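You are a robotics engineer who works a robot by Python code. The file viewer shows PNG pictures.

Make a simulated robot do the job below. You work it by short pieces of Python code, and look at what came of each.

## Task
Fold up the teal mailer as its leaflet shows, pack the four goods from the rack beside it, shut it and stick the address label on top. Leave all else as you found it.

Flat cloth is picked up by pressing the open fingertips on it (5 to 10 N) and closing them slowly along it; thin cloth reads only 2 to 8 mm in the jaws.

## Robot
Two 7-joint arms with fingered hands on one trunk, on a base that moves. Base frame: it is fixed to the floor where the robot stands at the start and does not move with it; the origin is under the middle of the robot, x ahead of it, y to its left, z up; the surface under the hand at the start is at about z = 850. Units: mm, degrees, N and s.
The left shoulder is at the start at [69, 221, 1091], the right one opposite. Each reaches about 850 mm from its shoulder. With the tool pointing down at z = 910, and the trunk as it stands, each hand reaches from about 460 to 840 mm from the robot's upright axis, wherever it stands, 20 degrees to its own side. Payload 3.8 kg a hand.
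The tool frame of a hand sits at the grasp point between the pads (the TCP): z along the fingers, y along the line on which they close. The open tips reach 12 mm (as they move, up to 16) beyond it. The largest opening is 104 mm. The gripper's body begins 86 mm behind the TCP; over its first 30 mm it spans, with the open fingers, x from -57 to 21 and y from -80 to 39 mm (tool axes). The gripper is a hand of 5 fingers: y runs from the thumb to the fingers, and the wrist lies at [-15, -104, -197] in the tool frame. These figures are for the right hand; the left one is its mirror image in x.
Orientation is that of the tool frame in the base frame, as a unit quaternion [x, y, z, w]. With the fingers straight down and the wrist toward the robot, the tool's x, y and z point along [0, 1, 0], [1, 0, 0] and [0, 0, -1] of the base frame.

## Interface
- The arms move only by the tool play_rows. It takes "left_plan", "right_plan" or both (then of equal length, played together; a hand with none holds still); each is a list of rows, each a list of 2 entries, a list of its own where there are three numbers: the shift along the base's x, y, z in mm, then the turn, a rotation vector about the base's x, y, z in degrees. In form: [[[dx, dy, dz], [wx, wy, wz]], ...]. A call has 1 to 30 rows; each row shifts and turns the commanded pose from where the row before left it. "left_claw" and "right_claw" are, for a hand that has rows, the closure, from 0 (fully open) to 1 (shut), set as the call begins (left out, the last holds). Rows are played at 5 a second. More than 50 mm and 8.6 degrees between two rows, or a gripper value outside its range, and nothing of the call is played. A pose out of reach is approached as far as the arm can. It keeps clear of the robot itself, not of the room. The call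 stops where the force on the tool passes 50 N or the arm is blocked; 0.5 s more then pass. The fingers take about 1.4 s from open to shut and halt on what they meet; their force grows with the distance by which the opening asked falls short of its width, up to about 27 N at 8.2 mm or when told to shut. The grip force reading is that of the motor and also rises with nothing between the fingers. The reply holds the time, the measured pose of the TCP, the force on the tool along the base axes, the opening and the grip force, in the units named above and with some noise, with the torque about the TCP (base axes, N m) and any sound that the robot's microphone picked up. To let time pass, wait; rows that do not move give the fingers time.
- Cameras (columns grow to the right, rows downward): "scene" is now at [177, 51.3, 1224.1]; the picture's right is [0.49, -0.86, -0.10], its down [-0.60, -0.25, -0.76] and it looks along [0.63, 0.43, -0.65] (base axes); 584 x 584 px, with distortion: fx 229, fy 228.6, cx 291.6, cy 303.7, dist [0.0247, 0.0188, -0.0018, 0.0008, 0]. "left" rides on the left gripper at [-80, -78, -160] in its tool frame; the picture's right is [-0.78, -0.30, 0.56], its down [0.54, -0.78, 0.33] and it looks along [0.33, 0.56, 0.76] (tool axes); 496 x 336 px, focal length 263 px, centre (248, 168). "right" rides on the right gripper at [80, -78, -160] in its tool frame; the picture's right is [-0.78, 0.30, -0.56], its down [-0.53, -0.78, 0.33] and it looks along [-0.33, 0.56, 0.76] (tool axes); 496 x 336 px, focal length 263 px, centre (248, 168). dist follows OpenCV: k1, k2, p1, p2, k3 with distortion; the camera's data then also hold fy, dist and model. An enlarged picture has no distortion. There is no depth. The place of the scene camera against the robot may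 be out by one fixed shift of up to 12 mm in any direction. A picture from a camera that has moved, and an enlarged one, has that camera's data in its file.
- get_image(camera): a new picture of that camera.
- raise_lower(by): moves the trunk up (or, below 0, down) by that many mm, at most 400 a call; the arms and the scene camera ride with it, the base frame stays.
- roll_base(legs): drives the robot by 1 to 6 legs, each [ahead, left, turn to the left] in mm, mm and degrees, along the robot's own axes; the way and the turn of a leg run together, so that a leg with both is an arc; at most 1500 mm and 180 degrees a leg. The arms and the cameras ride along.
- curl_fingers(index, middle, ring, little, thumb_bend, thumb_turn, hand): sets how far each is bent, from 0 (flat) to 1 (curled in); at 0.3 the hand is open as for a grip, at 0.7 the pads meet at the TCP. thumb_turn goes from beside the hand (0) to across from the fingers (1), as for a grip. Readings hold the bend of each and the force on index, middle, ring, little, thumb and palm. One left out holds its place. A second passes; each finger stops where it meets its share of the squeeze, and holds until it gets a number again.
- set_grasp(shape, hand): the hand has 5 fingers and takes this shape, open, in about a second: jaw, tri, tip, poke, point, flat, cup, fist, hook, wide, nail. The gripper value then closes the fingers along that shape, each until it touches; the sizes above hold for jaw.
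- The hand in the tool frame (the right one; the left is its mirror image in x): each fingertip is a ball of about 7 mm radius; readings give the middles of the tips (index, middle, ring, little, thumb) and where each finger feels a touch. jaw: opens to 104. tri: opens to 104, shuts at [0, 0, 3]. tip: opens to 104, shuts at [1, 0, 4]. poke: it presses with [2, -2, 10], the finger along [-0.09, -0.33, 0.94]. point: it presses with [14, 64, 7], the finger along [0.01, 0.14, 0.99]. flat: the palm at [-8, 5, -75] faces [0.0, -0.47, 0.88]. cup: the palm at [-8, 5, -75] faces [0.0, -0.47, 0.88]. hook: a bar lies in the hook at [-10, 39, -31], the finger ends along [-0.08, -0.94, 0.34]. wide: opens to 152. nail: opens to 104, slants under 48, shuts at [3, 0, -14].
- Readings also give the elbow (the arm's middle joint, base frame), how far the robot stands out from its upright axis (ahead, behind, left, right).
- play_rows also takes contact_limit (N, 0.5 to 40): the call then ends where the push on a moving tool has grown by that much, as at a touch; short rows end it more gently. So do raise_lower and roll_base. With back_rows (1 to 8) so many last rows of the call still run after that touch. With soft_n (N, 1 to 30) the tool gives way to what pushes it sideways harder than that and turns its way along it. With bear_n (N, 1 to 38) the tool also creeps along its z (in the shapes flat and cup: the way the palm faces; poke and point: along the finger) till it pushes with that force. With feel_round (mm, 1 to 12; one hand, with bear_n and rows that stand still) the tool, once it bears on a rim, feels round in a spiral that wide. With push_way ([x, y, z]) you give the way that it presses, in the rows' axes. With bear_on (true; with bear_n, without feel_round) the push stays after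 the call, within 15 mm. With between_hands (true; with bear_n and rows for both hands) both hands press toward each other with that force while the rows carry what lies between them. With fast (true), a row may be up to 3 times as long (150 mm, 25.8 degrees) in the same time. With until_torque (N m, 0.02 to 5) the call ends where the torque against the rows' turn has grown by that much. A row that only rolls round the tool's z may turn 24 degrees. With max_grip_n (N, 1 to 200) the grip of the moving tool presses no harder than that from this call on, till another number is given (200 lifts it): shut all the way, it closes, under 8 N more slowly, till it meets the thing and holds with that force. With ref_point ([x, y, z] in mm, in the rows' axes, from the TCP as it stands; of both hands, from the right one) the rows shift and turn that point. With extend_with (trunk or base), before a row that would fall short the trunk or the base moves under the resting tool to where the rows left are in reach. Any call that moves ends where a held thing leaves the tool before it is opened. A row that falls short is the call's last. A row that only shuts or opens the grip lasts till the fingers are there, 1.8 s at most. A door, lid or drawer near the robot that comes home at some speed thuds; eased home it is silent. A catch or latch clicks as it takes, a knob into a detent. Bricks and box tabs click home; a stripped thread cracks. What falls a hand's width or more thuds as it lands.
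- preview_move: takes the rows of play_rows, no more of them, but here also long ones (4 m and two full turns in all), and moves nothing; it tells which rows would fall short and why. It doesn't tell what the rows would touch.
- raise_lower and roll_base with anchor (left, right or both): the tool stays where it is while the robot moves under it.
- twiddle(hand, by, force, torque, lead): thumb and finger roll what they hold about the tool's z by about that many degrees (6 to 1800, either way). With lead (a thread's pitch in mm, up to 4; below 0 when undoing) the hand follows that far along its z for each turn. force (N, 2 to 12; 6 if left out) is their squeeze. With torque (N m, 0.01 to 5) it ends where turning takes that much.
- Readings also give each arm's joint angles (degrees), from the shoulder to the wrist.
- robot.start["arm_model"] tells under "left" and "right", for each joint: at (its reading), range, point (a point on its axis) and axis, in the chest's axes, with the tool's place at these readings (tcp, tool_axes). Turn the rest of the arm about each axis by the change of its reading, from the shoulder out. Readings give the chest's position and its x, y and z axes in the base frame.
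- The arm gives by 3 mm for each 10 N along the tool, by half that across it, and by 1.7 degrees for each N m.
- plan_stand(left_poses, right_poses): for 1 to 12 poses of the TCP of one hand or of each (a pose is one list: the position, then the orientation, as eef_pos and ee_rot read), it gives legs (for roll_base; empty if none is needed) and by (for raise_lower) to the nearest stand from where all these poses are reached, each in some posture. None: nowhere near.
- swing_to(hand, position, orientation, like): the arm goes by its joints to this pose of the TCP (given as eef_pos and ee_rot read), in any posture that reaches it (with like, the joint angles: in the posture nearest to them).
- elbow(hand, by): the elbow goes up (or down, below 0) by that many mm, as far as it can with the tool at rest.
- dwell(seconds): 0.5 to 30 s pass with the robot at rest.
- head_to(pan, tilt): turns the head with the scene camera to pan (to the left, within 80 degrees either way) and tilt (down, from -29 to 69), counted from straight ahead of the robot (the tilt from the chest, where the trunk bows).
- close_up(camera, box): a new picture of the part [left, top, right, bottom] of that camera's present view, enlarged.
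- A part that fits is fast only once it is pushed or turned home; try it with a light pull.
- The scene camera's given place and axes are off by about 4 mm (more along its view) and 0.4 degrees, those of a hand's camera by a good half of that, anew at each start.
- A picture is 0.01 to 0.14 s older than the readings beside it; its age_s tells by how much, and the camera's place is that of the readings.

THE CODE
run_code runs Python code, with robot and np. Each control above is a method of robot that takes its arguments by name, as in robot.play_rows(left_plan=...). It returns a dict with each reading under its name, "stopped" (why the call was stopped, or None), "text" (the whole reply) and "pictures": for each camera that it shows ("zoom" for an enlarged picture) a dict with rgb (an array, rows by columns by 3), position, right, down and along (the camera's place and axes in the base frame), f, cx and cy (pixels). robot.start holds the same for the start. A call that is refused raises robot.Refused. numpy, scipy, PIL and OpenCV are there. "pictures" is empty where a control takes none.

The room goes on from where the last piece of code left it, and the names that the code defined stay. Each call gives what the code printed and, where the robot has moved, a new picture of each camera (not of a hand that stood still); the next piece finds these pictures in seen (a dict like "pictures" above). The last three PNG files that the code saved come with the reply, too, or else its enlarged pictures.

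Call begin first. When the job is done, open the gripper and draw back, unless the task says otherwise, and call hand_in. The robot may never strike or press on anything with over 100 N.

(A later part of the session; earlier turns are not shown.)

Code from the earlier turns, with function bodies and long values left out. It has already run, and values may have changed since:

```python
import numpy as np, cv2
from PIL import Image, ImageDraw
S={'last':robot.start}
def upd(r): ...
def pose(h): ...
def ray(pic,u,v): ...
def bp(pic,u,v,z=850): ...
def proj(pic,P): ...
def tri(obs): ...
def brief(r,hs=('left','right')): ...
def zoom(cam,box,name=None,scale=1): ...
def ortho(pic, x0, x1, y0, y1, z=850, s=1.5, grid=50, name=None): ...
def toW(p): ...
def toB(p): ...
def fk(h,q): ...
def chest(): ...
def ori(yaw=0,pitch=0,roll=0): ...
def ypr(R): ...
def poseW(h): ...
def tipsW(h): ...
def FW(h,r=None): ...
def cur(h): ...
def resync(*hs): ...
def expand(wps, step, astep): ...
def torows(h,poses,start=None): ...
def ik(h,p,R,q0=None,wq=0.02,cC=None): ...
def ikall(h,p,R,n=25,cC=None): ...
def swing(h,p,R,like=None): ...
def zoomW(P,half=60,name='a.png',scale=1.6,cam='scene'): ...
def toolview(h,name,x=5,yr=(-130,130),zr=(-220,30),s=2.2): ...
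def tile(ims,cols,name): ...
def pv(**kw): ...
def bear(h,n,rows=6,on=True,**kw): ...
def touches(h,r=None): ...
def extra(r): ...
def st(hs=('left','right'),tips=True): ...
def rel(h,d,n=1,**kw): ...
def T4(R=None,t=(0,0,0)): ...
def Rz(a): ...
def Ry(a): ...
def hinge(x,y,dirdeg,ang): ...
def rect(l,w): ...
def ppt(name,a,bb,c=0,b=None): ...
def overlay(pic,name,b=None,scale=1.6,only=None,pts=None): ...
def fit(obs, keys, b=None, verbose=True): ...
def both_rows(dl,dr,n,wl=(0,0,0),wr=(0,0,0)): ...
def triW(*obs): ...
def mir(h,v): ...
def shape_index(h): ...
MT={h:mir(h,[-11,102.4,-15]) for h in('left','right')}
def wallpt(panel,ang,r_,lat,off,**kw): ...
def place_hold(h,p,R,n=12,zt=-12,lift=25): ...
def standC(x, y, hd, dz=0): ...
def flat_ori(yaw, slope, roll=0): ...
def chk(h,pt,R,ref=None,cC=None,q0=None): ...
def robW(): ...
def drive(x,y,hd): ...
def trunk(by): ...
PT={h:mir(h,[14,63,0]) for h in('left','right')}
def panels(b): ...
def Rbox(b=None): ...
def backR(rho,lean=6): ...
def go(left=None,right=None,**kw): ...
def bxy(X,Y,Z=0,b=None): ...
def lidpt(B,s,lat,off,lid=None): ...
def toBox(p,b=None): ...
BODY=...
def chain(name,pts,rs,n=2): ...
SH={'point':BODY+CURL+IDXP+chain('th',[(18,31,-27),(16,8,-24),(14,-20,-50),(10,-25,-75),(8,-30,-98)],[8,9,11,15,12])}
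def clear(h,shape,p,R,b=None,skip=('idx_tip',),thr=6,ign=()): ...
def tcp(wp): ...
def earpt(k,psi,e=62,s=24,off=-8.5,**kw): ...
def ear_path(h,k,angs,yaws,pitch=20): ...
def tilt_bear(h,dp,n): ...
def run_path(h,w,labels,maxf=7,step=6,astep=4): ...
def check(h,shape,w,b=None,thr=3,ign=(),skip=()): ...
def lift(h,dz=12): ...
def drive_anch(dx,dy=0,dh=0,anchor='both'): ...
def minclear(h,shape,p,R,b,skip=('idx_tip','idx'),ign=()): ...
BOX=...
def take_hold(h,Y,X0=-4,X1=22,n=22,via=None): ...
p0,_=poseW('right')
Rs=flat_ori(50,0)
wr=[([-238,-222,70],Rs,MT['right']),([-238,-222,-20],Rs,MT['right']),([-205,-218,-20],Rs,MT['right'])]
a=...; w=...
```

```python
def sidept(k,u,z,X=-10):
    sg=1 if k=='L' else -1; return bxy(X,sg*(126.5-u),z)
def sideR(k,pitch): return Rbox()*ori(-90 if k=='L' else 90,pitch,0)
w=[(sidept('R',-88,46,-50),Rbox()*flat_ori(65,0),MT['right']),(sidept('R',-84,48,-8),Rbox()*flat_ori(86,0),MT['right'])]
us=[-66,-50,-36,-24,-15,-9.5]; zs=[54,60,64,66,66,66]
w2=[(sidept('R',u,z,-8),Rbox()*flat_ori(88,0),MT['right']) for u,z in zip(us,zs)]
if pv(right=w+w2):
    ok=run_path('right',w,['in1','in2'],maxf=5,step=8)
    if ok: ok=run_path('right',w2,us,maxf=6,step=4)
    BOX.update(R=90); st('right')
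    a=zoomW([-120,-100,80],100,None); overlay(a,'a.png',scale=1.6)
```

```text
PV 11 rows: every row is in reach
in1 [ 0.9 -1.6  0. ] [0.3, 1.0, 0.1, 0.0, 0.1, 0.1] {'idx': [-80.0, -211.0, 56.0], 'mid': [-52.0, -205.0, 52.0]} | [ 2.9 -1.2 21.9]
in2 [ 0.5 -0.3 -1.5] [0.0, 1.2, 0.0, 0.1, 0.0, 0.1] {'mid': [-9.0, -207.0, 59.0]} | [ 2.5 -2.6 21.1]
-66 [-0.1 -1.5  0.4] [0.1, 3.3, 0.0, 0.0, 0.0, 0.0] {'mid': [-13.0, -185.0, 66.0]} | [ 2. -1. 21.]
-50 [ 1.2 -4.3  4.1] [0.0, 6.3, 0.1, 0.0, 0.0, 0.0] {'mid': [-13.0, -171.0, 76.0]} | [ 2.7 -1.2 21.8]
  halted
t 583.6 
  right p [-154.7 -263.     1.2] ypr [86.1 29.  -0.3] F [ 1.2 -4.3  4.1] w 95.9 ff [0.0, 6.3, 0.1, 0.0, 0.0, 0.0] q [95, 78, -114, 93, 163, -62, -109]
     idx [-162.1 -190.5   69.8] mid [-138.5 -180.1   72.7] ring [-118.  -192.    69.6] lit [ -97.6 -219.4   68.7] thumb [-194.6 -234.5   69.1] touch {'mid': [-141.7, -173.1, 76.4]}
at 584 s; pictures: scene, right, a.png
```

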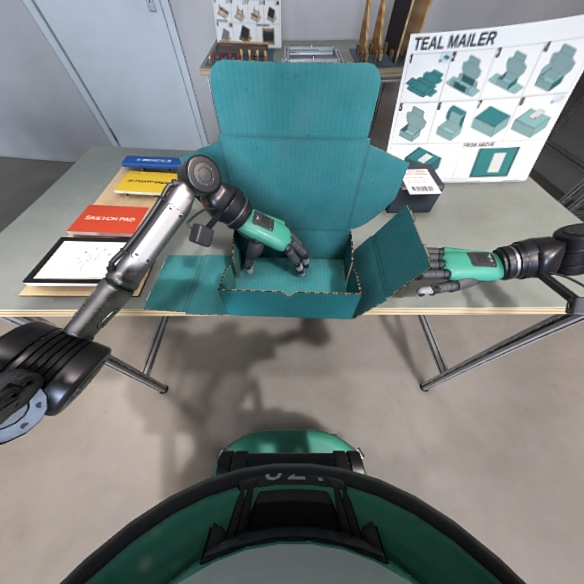

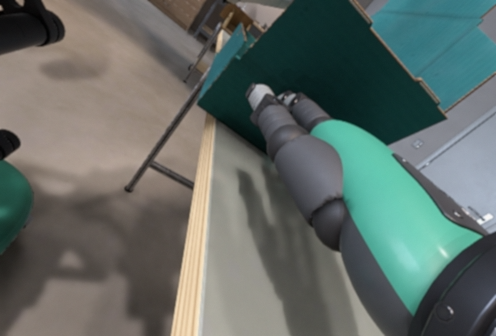

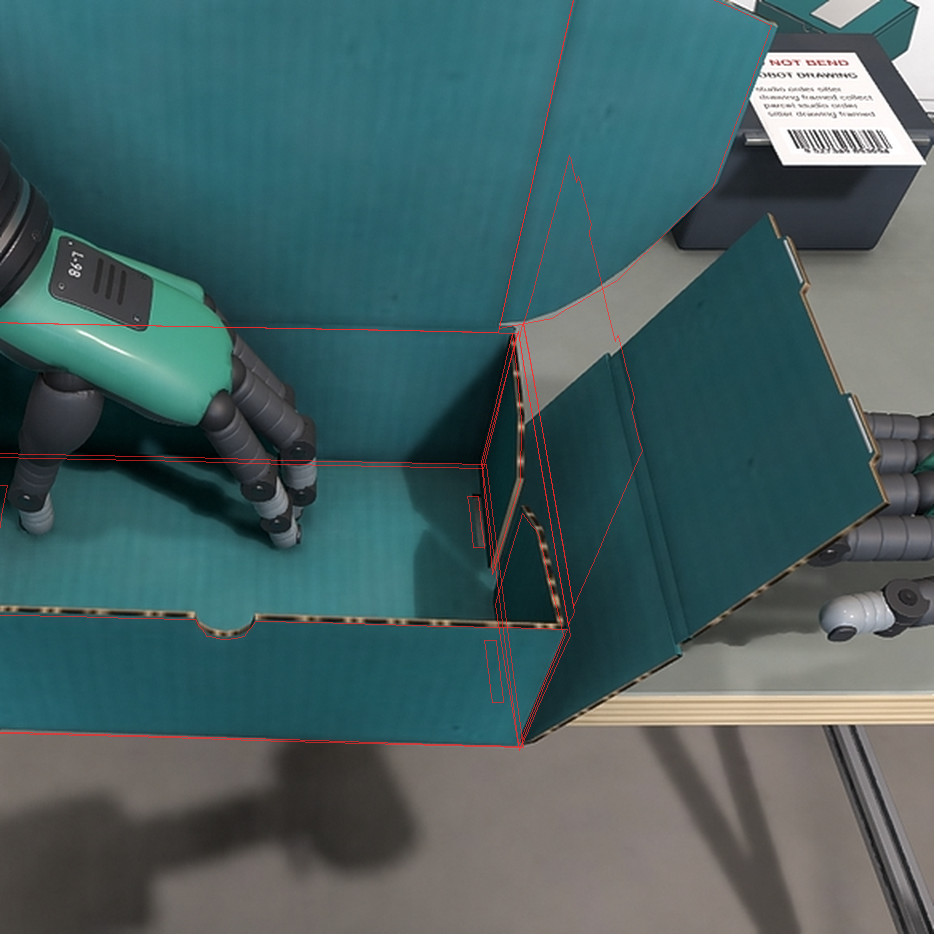

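```python
def arcpt(k,ph,r_,off=9,X=-8):
    c,s=np.cos(np.radians(ph)),np.sin(np.radians(ph)); return sidept(k,-r_*c-off*s,1.5+r_*s-off*c,X)
Rs=Rbox()*flat_ori(88,3)
go(right=[(arcpt('R',45,86),Rs,MT['right']),(arcpt('R',28,84),Rs,MT['right'])],step=6); st('right')
w=[(arcpt('R',30,62),Rs,MT['right'])]
check('right','flat',w,ign=('R','R1','R2'))
phs=[45,58,68,76,83,88]
w2=[(arcpt('R',ph,62),Rs,MT['right']) for ph in phs]
if pv(right=w+w2):
    ok=run_path('right',w,['low'],maxf=5,step=5)
    if ok: ok=run_path('right',w2,phs,maxf=6,step=4)
    a=zoomW([-120,-100,80],100,None); overlay(a,'a.png',scale=1.6)
```

```text
t 588.0 
  right p [-156.9 -293.1  -24.4] ypr [86. 25.  0.] F [-0.3  0.8  0.1] w 95.9 ff [0.0, 0.1, 0.0, 0.0, 0.1, 0.0] q [93, 77, -114, 89, 160, -64, -110]
     idx [-163.7 -216.    39. ] mid [-139.4 -207.    37.4] ring [-119.6 -217.5   38.5] lit [ -99.2 -244.9   39.3] thumb [-196.2 -260.    41.7] touch {}
CHK 2 {}
PV 7 rows: every row is in reach
low [ 0.4  0.  -0.3] [0.0, 0.0, 0.0, 0.1, 0.0, 0.0] {} | [ 1.4 -1.3 21. ]
45 [ 0.6 -0.5 -1.4] [0.1, 1.1, 0.1, 0.1, 0.0, 0.1] {'mid': [-15.0, -168.0, 44.0]} | [ 3.2 -1.1 21.8]
58 [ 0.4 -1.8 -0.8] [0.1, 1.7, 0.0, 0.1, 0.1, 0.0] {'mid': [-14.0, -159.0, 54.0]} | [ 1.9 -0.9 21.1]
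68 [ 0.2 -0.9 -0.8] [0.0, 1.4, 0.0, 0.1, 0.0, 0.1] {'mid': [-13.0, -148.0, 64.0]} | [ 2.9 -1.4 21.2]
76 [-0.7 -1.  -0.8] [0.0, 1.5, 0.0, 0.0, 0.0, 0.1] {'mid': [-14.0, -142.0, 68.0]} | [ 2.1 -1.4 21.7]
83 [-0.1 -2.5  0.4] [0.0, 1.5, 0.1, 0.0, 0.1, 0.0] {'mid': [-16.0, -134.0, 68.0]} | [ 1.3 -0.7 22. ]
88 [-0.6 -0.9 -0.2] [0.0, 1.2, 0.1, 0.0, 0.0, 0.0] {'mid': [-14.0, -128.0, 69.0]} | [ 2.2 -0.7 20.9]
at 597 s; pictures: scene, right, a.png
```

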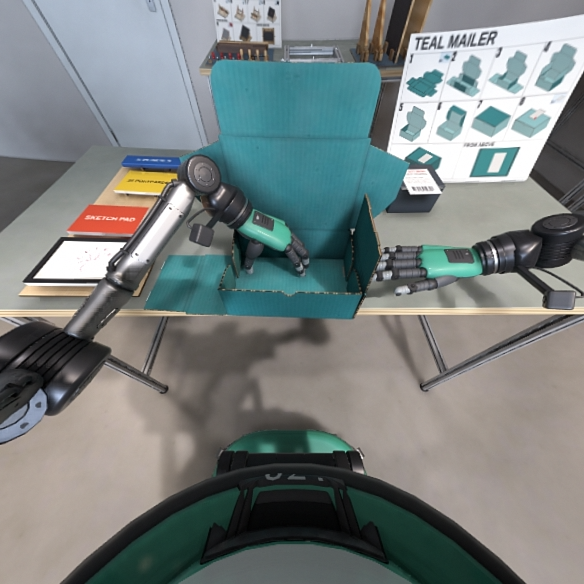

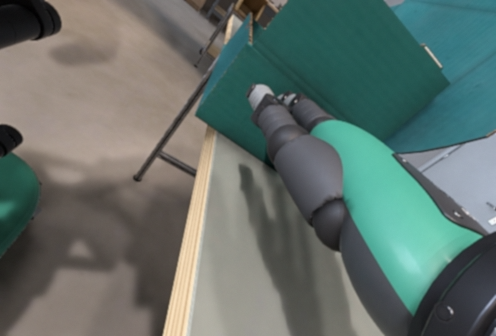

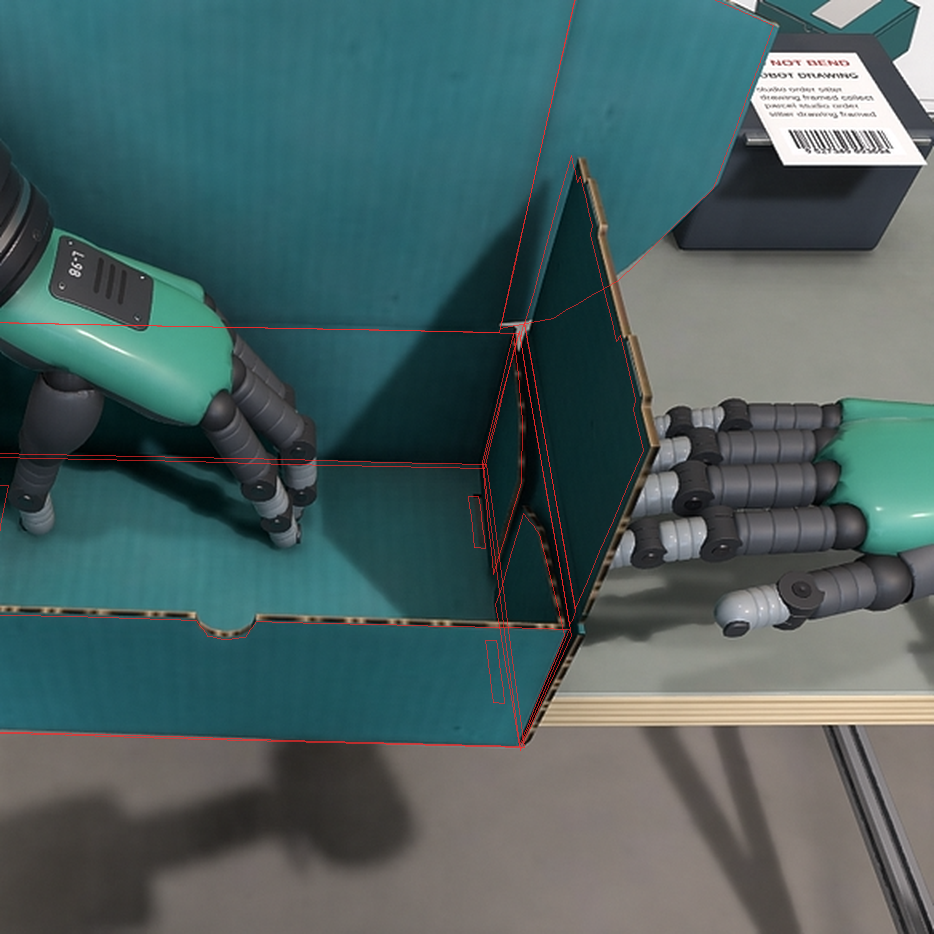

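```python
go(right=[(arcpt('R',ph,62),Rs,MT['right']) for ph in (75,60,45,35)]+[(sidept('R',-150,45),Rs,MT['right']),(sidept('R',-190,110),Rs,MT['right'])],step=12)
upd(robot.set_grasp(shape='jaw',hand='right'))
def rollF(al,r_=58,off=8.5):
    a_=np.radians(al); H2=np.array([0,83.5])+7.5*np.array([np.sin(a_/2),np.cos(a_/2)])
    return H2+r_*np.array([np.sin(a_),np.cos(a_)])+off*np.array([-np.cos(a_),np.sin(a_)])
def pinch_pose(k,F,T,X=-10):
    F=np.array(F,float);T=np.array(T,float); D=F-T; dist=np.linalg.norm(D); c=float(np.clip((118.5-dist)/103.5,0,1)); pitch=np.degrees(np.arctan2(D[1],D[0]))
    R=sideR(k,pitch); M=(F+T)/2
    return (sidept(k,M[0],M[1],X),R,np.array([0,0,3.5])),c,pitch
def lead_pose(k,F,pitch=44,c=0.25):
    dist=118.5-103.5*c; return pinch_pose(k,F,np.array(F)-dist*np.array([np.cos(np.radians(pitch)),np.sin(np.radians(pitch))]))[0]
def bigarc(ph,r_=148,off=9):
    c,s=np.cos(np.radians(ph)),np.sin(np.radians(ph)); return np.array([-r_*c-off*s,1.5+r_*s-off*c])
BOX['R']=52
a=zoomW([-120,-150,80],100,None); overlay(a,'a.png',scale=1.6)
def jaw_model(c):
    d=52*c
    return BODY+chain('idx',[(6,59-d,3),(6,59-d*0.78,-13),(6,57-d*0.55,-40),(6,30,-83)],[7,7.5,9,11])+chain('mid',[(-11,59-d,4),(-11,61-d*0.7,-20),(-11,59-d*0.45,-44),(-11,32,-85)],[7,7.5,9,11])+chain('ring',[(-28,60-d,0),(-28,61-d*0.7,-22),(-28,58-d*0.45,-46),(-28,30,-87)],[7,7.5,9,11])+chain('lit',[(-43,57-d*.9,-16),(-44,55-d*.65,-33),(-45,48-d*.4,-55),(-46,22,-90)],[7,7.5,9,11])+chain('th',[(0,-60+d,2),(0,-56+d*0.72,-21),(2,-44+d*0.3,-55),(5,-35+d*0.1,-80),(8,-30,-98)],[8,9,11,15,12])
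w0=[lead_pose('R',bigarc(36)+[-15,0]),lead_pose('R',bigarc(42))]
w1=[lead_pose('R',bigarc(ph)) for ph in (55,68,80,90)]+[lead_pose('R',rollF(al)) for al in (15,30,45,58,70)]
check('right',jaw_model(.25),w0); pv(right=w0+w1)
for al,ht in [(70,52),(85,51),(100,50),(115,49),(130,47),(145,43),(158,39),(168,36),(176,33),(180,32)]:
    wp,c,pt=pinch_pose('R',rollF(al,r_=58-max(0,al-130)*0.1),(-10,ht)); b_=dict(BOX); b_.update(R=90,R1=al/2,R2=al/2)
    print(al,round(c,2),round(pt),clear('right',jaw_model(c),*tcp(wp),b=b_,skip=('idx_tip','mid_tip','ring_tip','th_tip')))
```

```text
CHK 12 {}
PV 13 rows: every row is in reach
70 0.25 45 []
85 0.29 36 []
100 0.34 26 ['idx-R2:6']
115 0.41 17 ['idx-R2:5']
130 0.49 8 ['th-R:5', 'idx-R2:5']
145 0.6 1 ['th-R:5', 'idx-R2:4']
158 0.7 -3 ['th-R:5', 'idx-R2:4']
168 0.79 -5 ['th-R:5', 'idx-R2:3']
176 0.86 -4 ['th-R:5', 'lit_tip-R2:2']
180 0.89 -3 ['th-R:6', 'lit_tip-R2:1']
at 606 s; pictures: scene, right, a.png
```

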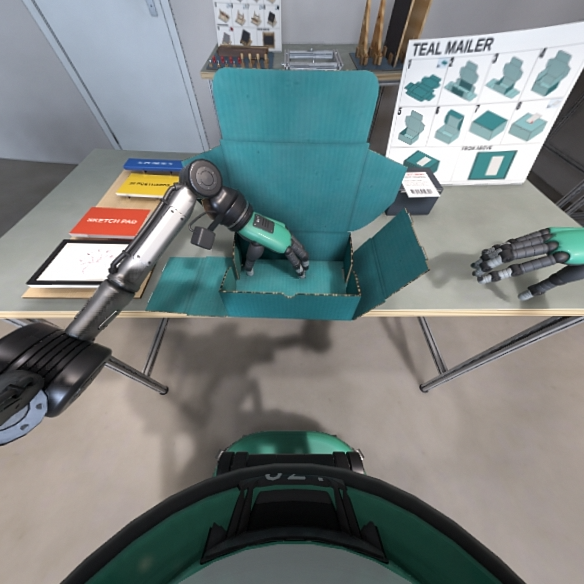

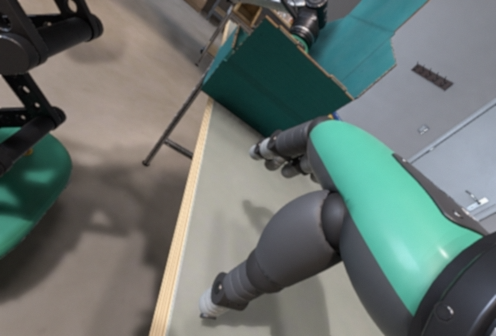

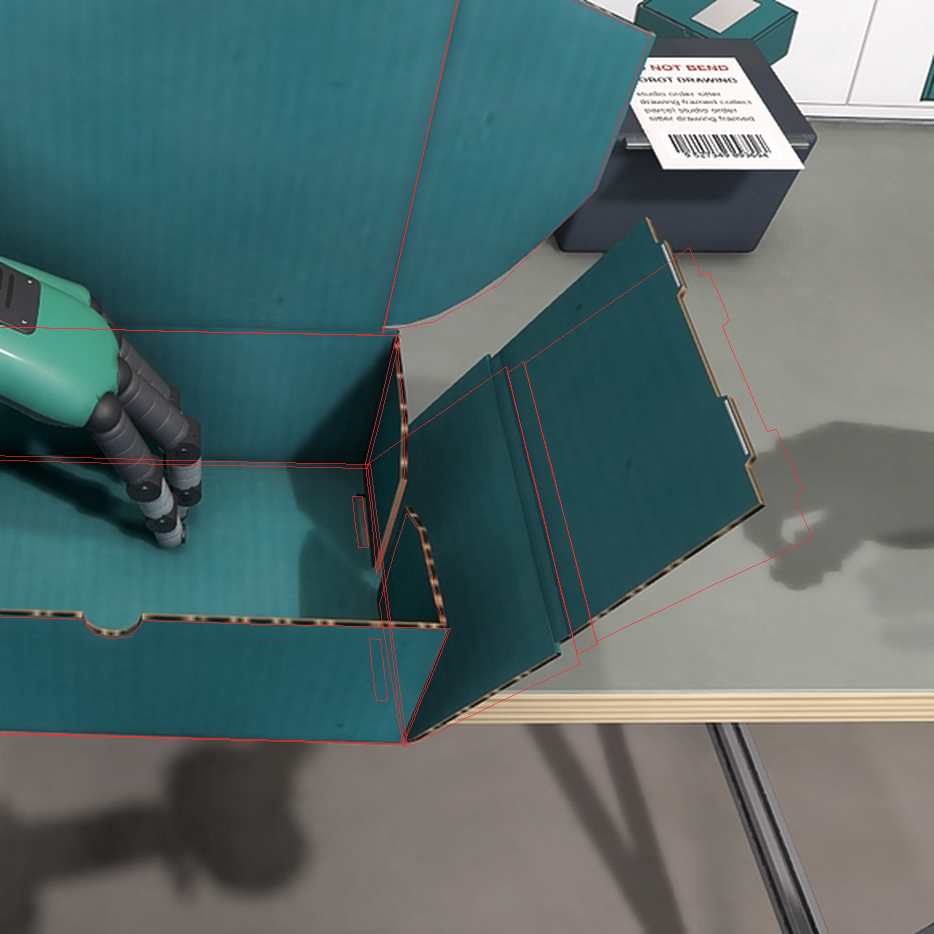

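```python
go(right=w0,right_claw=0.25,step=20)
ok=run_path('right',w1,[55,68,80,90,'a15','a30','a45','a58','a70'],maxf=6,step=6)
BOX.update(R=90,R1=35,R2=35); st('right')
a=zoomW([-120,-100,80],90,None); overlay(a,'a.png',scale=1.6)
```

```text
55 [-0.1 -0.4 -0.2] [0.1, 0.0, 0.0, 0.1, 0.0, 0.1] {} | [ 1.7 -0.7 20.9]
68 [-0.2  0.6 -0.2] [0.1, 0.0, 0.0, 0.0, 0.0, 0.0] {} | [ 2.9 -0.6 21. ]
80 [ 0.2 -0.9 -0.1] [0.0, 0.3, 0.0, 0.1, 0.0, 0.0] {} | [ 1.2 -2.1 20.6]
90 [ 0.3 -0.6  0. ] [0.5, 0.1, 0.0, 0.1, 0.0, 0.1] {'idx': [-22.0, -129.0, 145.0]} | [ 2.6 -0.5 20.8]
a15 [-1.  -1.2  0. ] [1.1, 0.0, 0.0, 0.0, 0.0, 0.1] {'idx': [-21.0, -112.0, 146.0]} | [ 1.8 -1.1 21.4]
a30 [-0.4 -1.8  0.5] [1.6, 0.1, 0.0, 0.1, 0.1, 0.0] {'idx': [-21.0, -98.0, 141.0]} | [ 1.1  1.1 21.8]
a45 [ 0.6 -2.8  0.6] [0.1, 2.2, 0.0, 0.0, 0.1, 0.1] {'mid': [-3.0, -86.0, 131.0]} | [ 1.   0.6 21.5]
a58 [ 0.5 -1.7  1.2] [0.0, 1.8, 0.0, 0.0, 0.0, 0.0] {'mid': [-2.0, -73.0, 124.0]} | [ 1.9 -1.  21. ]
a70 [ 1.2 -0.1  1.6] [0.0, 2.1, 0.0, 0.0, 0.0, 0.1] {'mid': [-2.0, -65.0, 113.0]} | [ 2.2 -0.7 21.4]
t 622.8 
  right p [-139.  -109.2   88.8] ypr [88.1 44.1 -0. ] F [ 1.2 -0.1  1.6] w 77.8 ff [0.0, 2.1, 0.0, 0.0, 0.0, 0.1] q [44, 62, -46, 103, 147, -57, -86]
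     idx [-143.8  -74.   118. ] mid [-126.6  -73.9  118.7] ring [-110.8  -75.9  121. ] lit [-96.2 -88.  128.2] thumb [-139.9 -140.5   53.8] touch {'mid': [-127.0, -68.0, 112.7]}
at 623 s; pictures: scene, right, a.png
```

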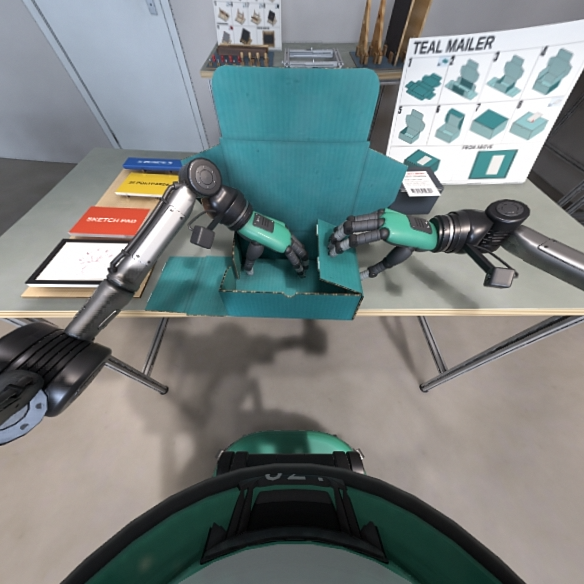

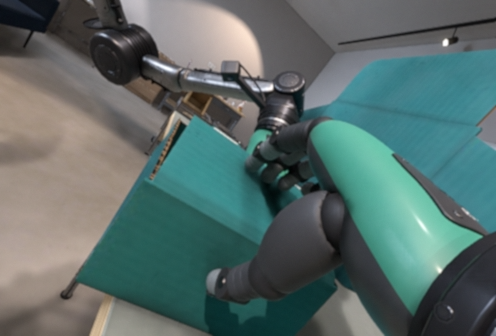

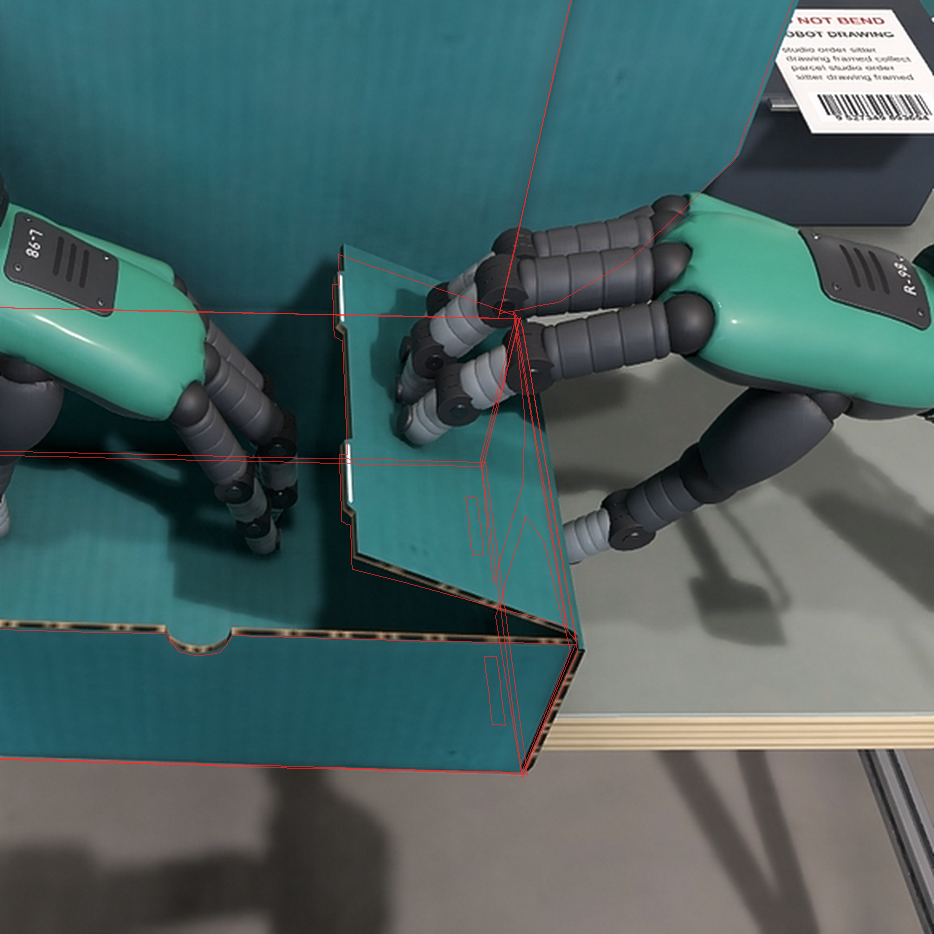

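```python
def roll_steps(k,seq,maxf=7,tu=-9.5):
    h='left' if k=='L' else 'right'; o='left' if h=='right' else 'right'
    for al,ht in seq:
        wp,c,pt=pinch_pose(k,rollF(al,r_=58-max(0,al-130)*0.1),(tu,ht))
        r=go(**{h:wp,h+'_claw':c},step=4,astep=3,hold=1); ff=r[h+'_finger forces']
        print(al,round(c,2),FW(h),ff,{n:toBox(v).round().tolist() for n,v in touches(h).items()},'|',FW(o))
        if max(sum(ff[:4]),ff[4])>maxf or r['stopped']: print('  halted'); return False
    return True
ok=roll_steps('R',[(80,52),(88,51),(95,50),(102,50),(110,49),(120,48)])
BOX.update(R1=60,R2=60)
a=zoomW([-120,-100,60],70,None); overlay(a,'a.png',scale=1.6)
```

```text
80 0.28 [-0.5 -0.5  1.4] [0.1, 1.5, 0.0, 0.0, 0.0, 0.1] {'mid': [1.0, -62.0, 101.0]} | [ 2.3 -1.1 21.5]
88 0.3 [ 1.2 -0.3  1.9] [0.1, 1.4, 0.1, 0.1, 0.0, 0.0] {'mid': [0.0, -59.0, 94.0]} | [ 0.2 -0.  21.7]
95 0.33 [-0.2  0.9  1.4] [0.0, 1.4, 0.0, 0.0, 0.0, 0.1] {'mid': [-1.0, -59.0, 86.0]} | [ 1.2 -0.1 22.2]
102 0.36 [0.1 0.3 1.8] [0.0, 1.9, 0.0, 0.0, 0.0, 0.0] {'mid': [0.0, -60.0, 76.0]} | [ 0.6  0.6 22. ]
110 0.39 [ 0.9 -0.6  2. ] [0.2, 2.0, 0.0, 0.0, 0.0, 0.1] {'mid': [-1.0, -62.0, 68.0]} | [ 1.9 -0.7 21.6]
120 0.44 [ 0.6 -0.1  2.5] [0.6, 2.0, 0.0, 0.0, 0.1, 0.0] {'idx': [-18.0, -70.0, 59.0], 'mid': [-0.0, -66.0, 57.0]} | [ 2.  -0.3 21.6]
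at 632 s; pictures: scene, right, a.png
```

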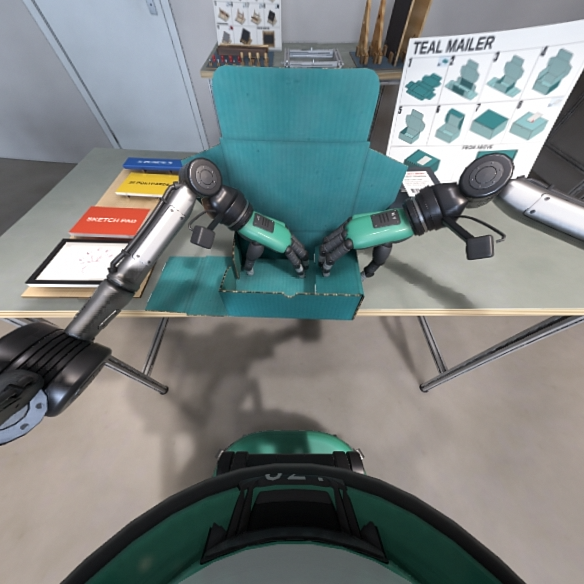

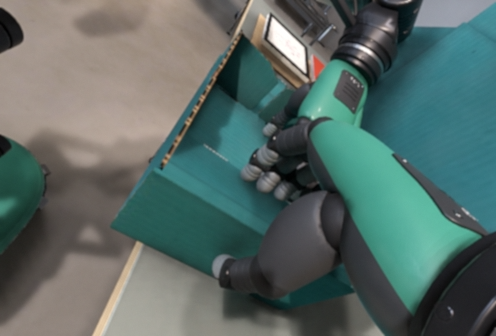

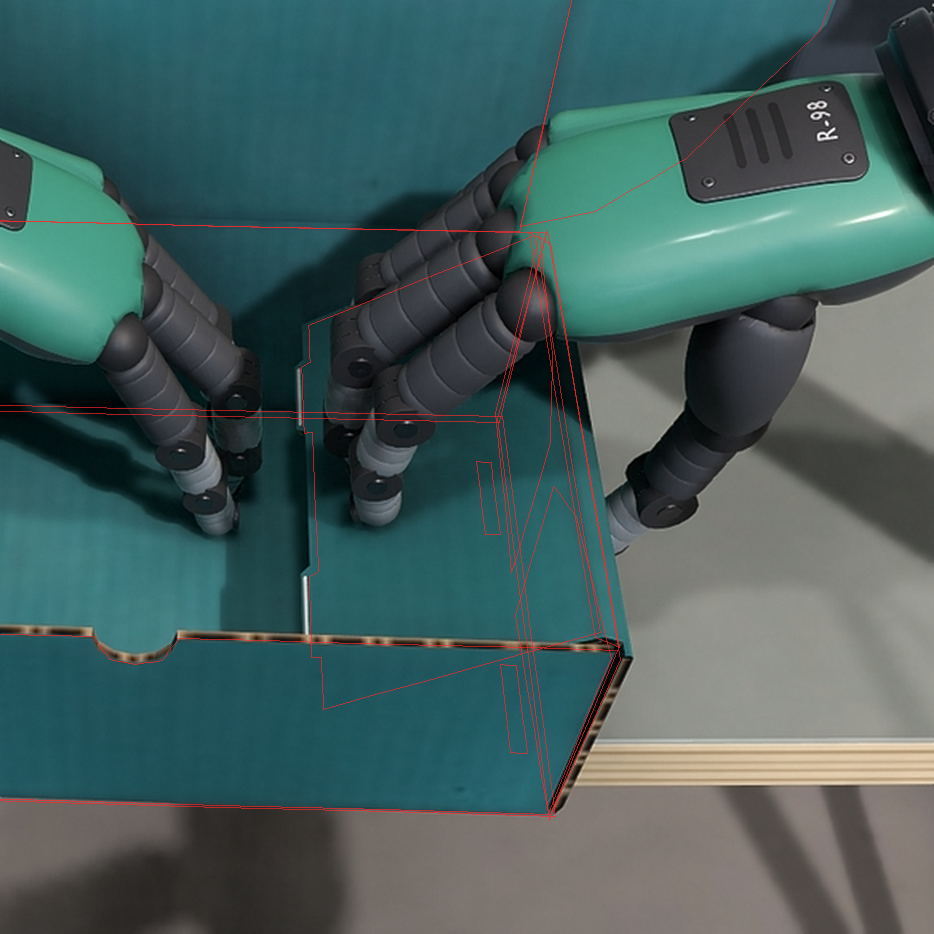

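```python
ok=roll_steps('R',[(130,47),(140,44),(149,42),(157,39),(164,37),(170,35),(175,33),(180,32)],maxf=12,tu=-8.5)
BOX.update(R1=90,R2=90); st('right')
a=zoomW([-120,-100,40],60,None); overlay(a,'a.png',scale=1.6)
b=zoom('left',[130,0,380,169],'b.png',2.2)
```

```text
130 0.51 [1.  0.5 2.6] [1.3, 0.5, 0.1, 0.0, 1.9, 0.0] {'idx': [-18.0, -78.0, 51.0], 'mid': [-1.0, -77.0, 51.0], 'thumb': [-11.0, -128.0, 48.0]} | [ 2.1 -0.7 22. ]
140 0.58 [ 0.7 -0.5  0.9] [1.4, 0.7, 0.0, 0.0, 0.8, 0.1] {'idx': [-17.0, -83.0, 44.0], 'mid': [-0.0, -83.0, 45.0], 'thumb': [-11.0, -127.0, 47.0]} | [ 2.6 -0.4 21.6]
149 0.64 [ 0.6 -2.4  0.8] [1.8, 0.5, 0.0, 0.1, 4.7, 0.0] {'idx': [-17.0, -93.0, 39.0], 'mid': [-0.0, -92.0, 39.0], 'thumb': [-11.0, -127.0, 43.0]} | [ 1.1  0.9 21.2]
157 0.71 [-0.4 -0.8  2.8] [1.4, 0.1, 0.0, 0.0, 1.8, 0.0] {'idx': [-17.0, -99.0, 38.0], 'thumb': [-11.0, -127.0, 43.0]} | [ 1.5 -0.  21.4]
164 0.77 [-0.7 -7.1  3.7] [1.6, 0.0, 0.0, 0.1, 8.8, 0.0] {'idx': [-16.0, -114.0, 37.0], 'thumb': [-12.0, -127.0, 40.0]} | [ 1.7  0.6 21.9]
170 0.82 [ 0.2 -2.8  4.5] [3.5, 0.4, 0.0, 0.0, 6.7, 0.0] {'idx': [-17.0, -112.0, 34.0], 'mid': [-1.0, -112.0, 34.0], 'thumb': [-11.0, -127.0, 39.0]} | [ 1.7  1.2 21.7]
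175 0.86 [-1.4 -0.4  3.6] [5.4, 2.1, 0.1, 0.1, 8.4, 0.0] {'idx': [-19.0, -114.0, 33.0], 'mid': [-2.0, -113.0, 33.0], 'thumb': [-13.0, -127.0, 35.0]} | [ 1.7 -0.  21.3]
180 0.91 [ 0.5 -1.9  3.1] [8.9, 3.6, 0.0, 0.2, 13.3, 0.0] {'idx': [-19.0, -117.0, 31.0], 'mid': [-1.0, -117.0, 32.0], 'thumb': [-12.0, -127.0, 34.0]} | [ 2.1 -0.2 22. ]
  halted
t 643.3 
  right p [-139.6 -125.6   35.2] ypr [88.  -3.4  0.2] F [ 0.5 -1.9  3.1] w 12.8 ff [8.9, 3.6, 0.0, 0.2, 13.3, 0.0] q [71, 56, -67, 110, 98, -69, -41]
     idx [-146.1 -114.    31.9] mid [-128.5 -113.4   32.5] ring [-111.8 -111.7   34.2] lit [ -95.4 -115.5   46.6] thumb [-140.  -133.4   35. ] touch {'idx': [-145.9, -119.5, 31.4], 'mid': [-127.5, -119.9, 31.6], 'thumb': [-139.3, -129.0, 34.5]}
at 644 s; pictures: scene, right, a.png, b.png
```

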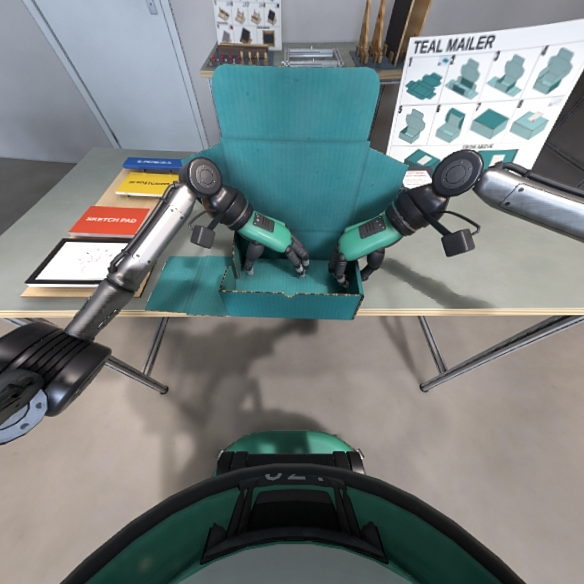

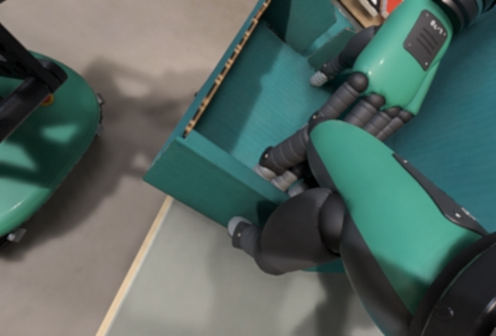

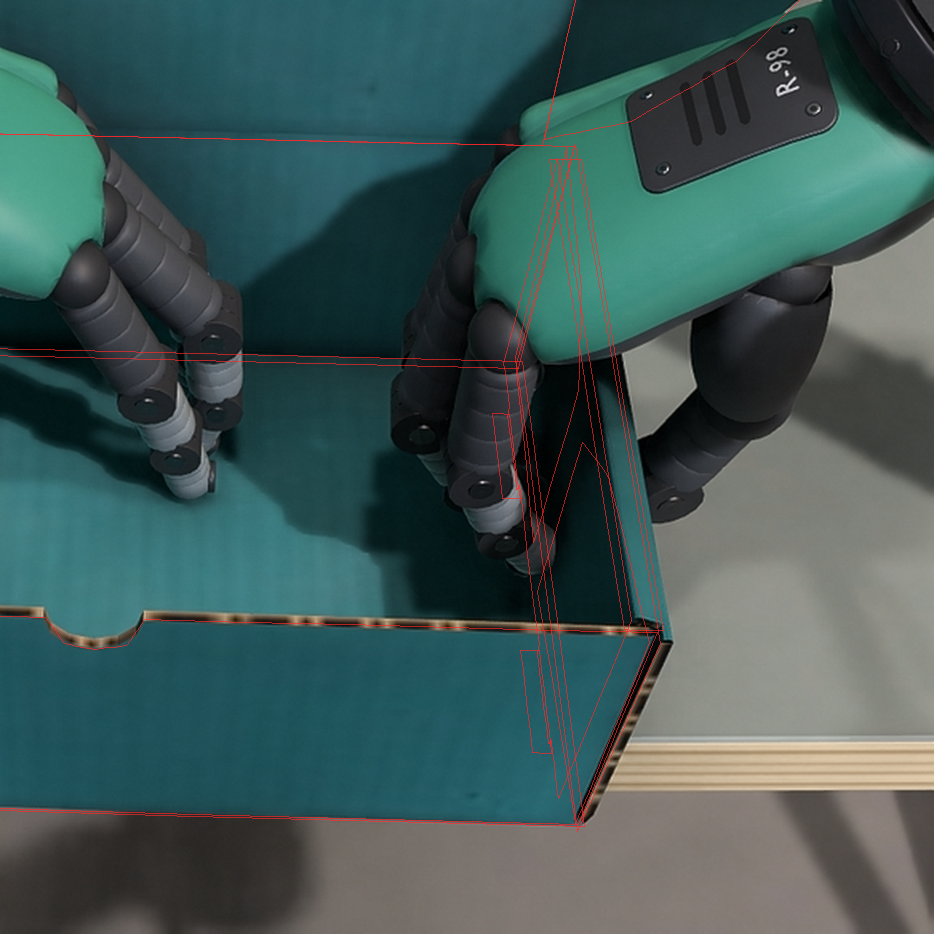

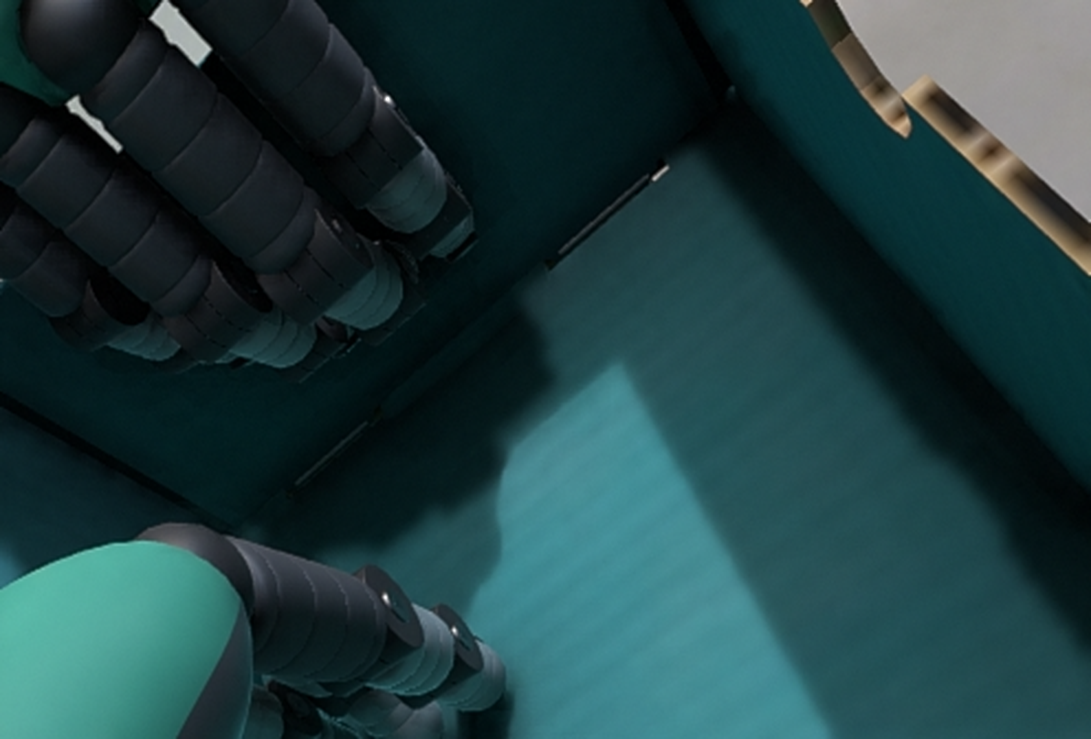

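```python
print(S['last']['text'])
p,R=cur('right')
r=go(right=(p,R),right_claw=0.96,hold=5); print(r['right_grip_width'],r['right_finger forces'],{n:toBox(v).round(1).tolist() for n,v in touches('right').items()})
def bright(p,name,g=0.55,scale=2.2):
    im=(255*(p['rgb']/255.)**g).astype(np.uint8); I=Image.fromarray(im); I=I.resize((int(I.width*scale),int(I.height*scale)),Image.LANCZOS)
    if name: I.save(name)
    return I
b=zoom('left',[180,20,300,130]); bright(b,'b.png')
```

```text
time_s: 643.3
left_eef_pos: [417.5, 450.8, 861.8]
left_ee_rot: [0.998, 0.053, 0.008, 0.013]
left_wrist_force: [2.1, 0.1, 22.0]
left_still pressing with: 22
left_moment: [0.05, -0.08, -0.15]
left_grip_width: 91.3
left_gripper_force: 0.1
left_shape: jaw
left_bend: [0.31, 0.3, 0.3, 0.3, 0.38, 0.97]
left_finger forces: [0.0, 10.4, 0.0, 0.0, 11.1, 0.5]
left_fingertips: [[-5.6, 58.5, 3.4], [11.6, 59.2, 4.2], [28.1, 60.5, 0.1], [43.7, 56.6, -18.3], [-1.0, -58.3, 0.8]]
left_touch: [-, [7.2, 61.9, 11.2], -, -, [-4.0, -63.8, 7.8]]
left_joint angles: [47.7, 21.8, -34.5, 94.1, 70.9, -89.0, -48.7]
left_elbow: [139.6, 696.3, 942.6]
right_eef_pos: [393.9, 289.5, 885.2]
right_ee_rot: [-0.053, 0.998, -0.03, 0.0]
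right_wrist_force: [0.8, -1.8, 3.1]
right_moment: [0.03, 0.01, -0.02]
right_grip_width: 12.8
right_gripper_force: 15.1
right_shape: jaw
right_bend: [0.69, 0.68, 0.65, 0.69, 0.67, 1.0]
right_finger forces: [8.9, 3.6, 0.0, 0.2, 13.3, 0.0]
right_fingertips: [[6.9, 11.5, 2.6], [-10.6, 12.7, 1.9], [-27.3, 14.9, 0.0], [-43.8, 11.0, -12.2], [0.1, -7.8, 0.7]]
right_touch: [[6.5, 6.1, 3.5], [-11.9, 6.3, 3.2], -, -, [-0.4, -3.3, 0.9]]
right_joint angles: [71.4, 56.0, -67.0, 109.5, 97.6, -69.1, -41.3]
right_elbow: [220.6, -61.5, 1066.2]
right joints allow a turn about the tool's z of: [180.0, -150.0]
trunk travel left (down, up): [-220.0, 237.0]
robot x, y, heading: [-57.5, 351.4, 8.0]
stands out: [554.0, 347.0, 390.0, 523.0]
chest position: [-49.1, 352.2, 1147.2]
chest axes: [[0.9799, 0.137, -0.145], [-0.1384, 0.9904, 0.0002], [0.1437, 0.0198, 0.9894]]
head pan, tilt: [-0.1, 47.9]
9.2 [7.8, 3.6, 0.6, 1.3, 12.2, 0.1] {'idx': [-18.1, -117.0, 30.5], 'mid': [-1.3, -116.0, 31.1], 'ring': [15.4, -116.8, 35.1], 'lit': [29.9, -115.9, 46.9], 'thumb': [-12.1, -125.7, 33.7]}
at 648 s; pictures: scene, right, b.png
```

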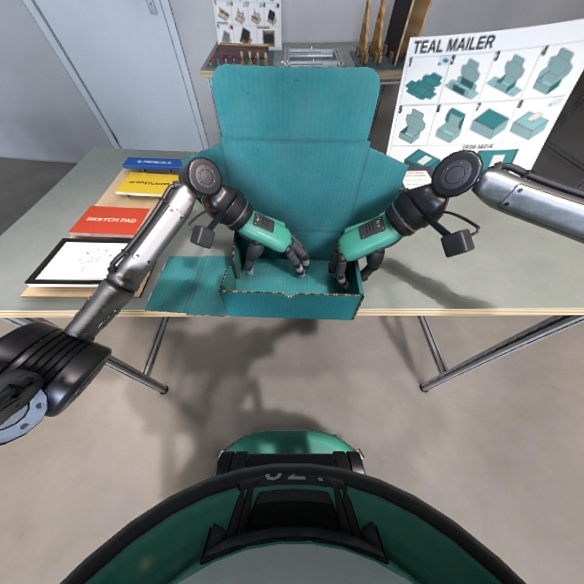

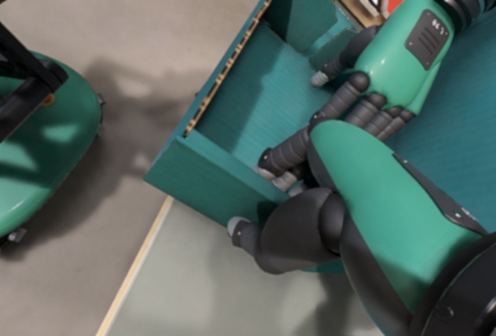

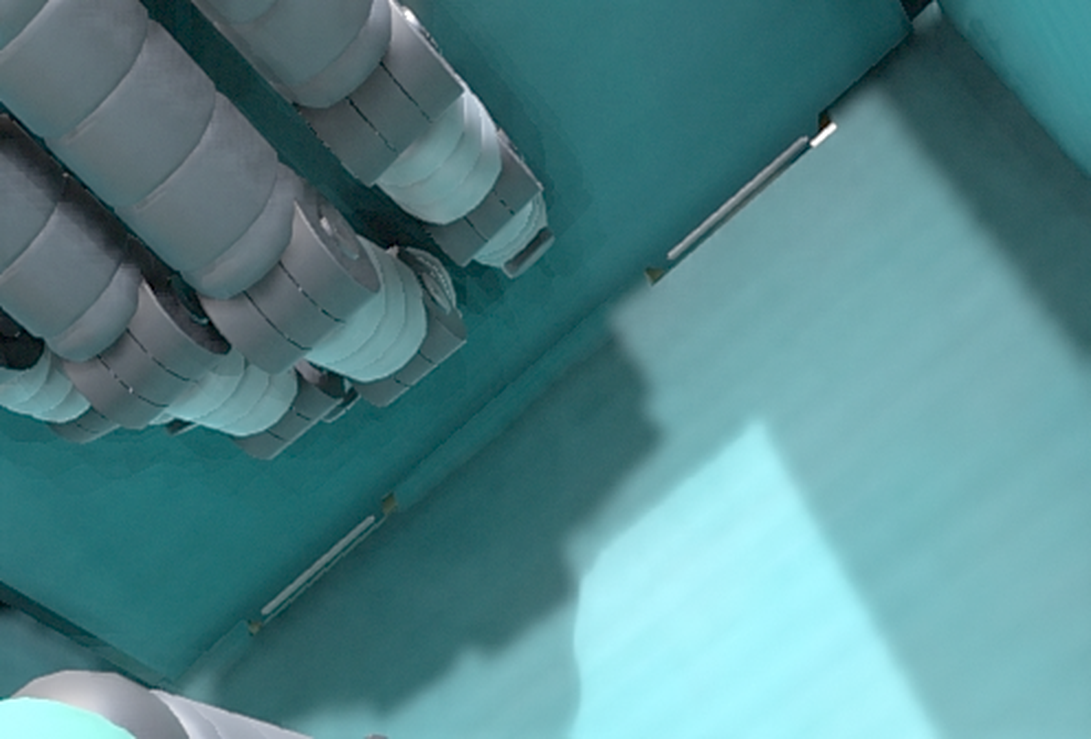

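```python
wp,c,pt=pinch_pose('R',(36,33),(-14,34))
r=go(right=wp,right_claw=c,step=3,hold=4); print(r['right_grip_width'],r['right_finger forces'],{n:toBox(v).round(1).tolist() for n,v in touches('right').items()})
b=zoom('left',[160,10,320,140]); bright(b,'b.png')
a=zoomW([-120,-100,40],60,None); overlay(a,'a.png',scale=1.6)
```

```text
35.2 [0.1, 0.6, 0.1, 0.0, 0.1, 0.0] {'mid': [-1.7, -96.1, 29.6]}
at 653 s; pictures: scene, right, b.png, a.png
```

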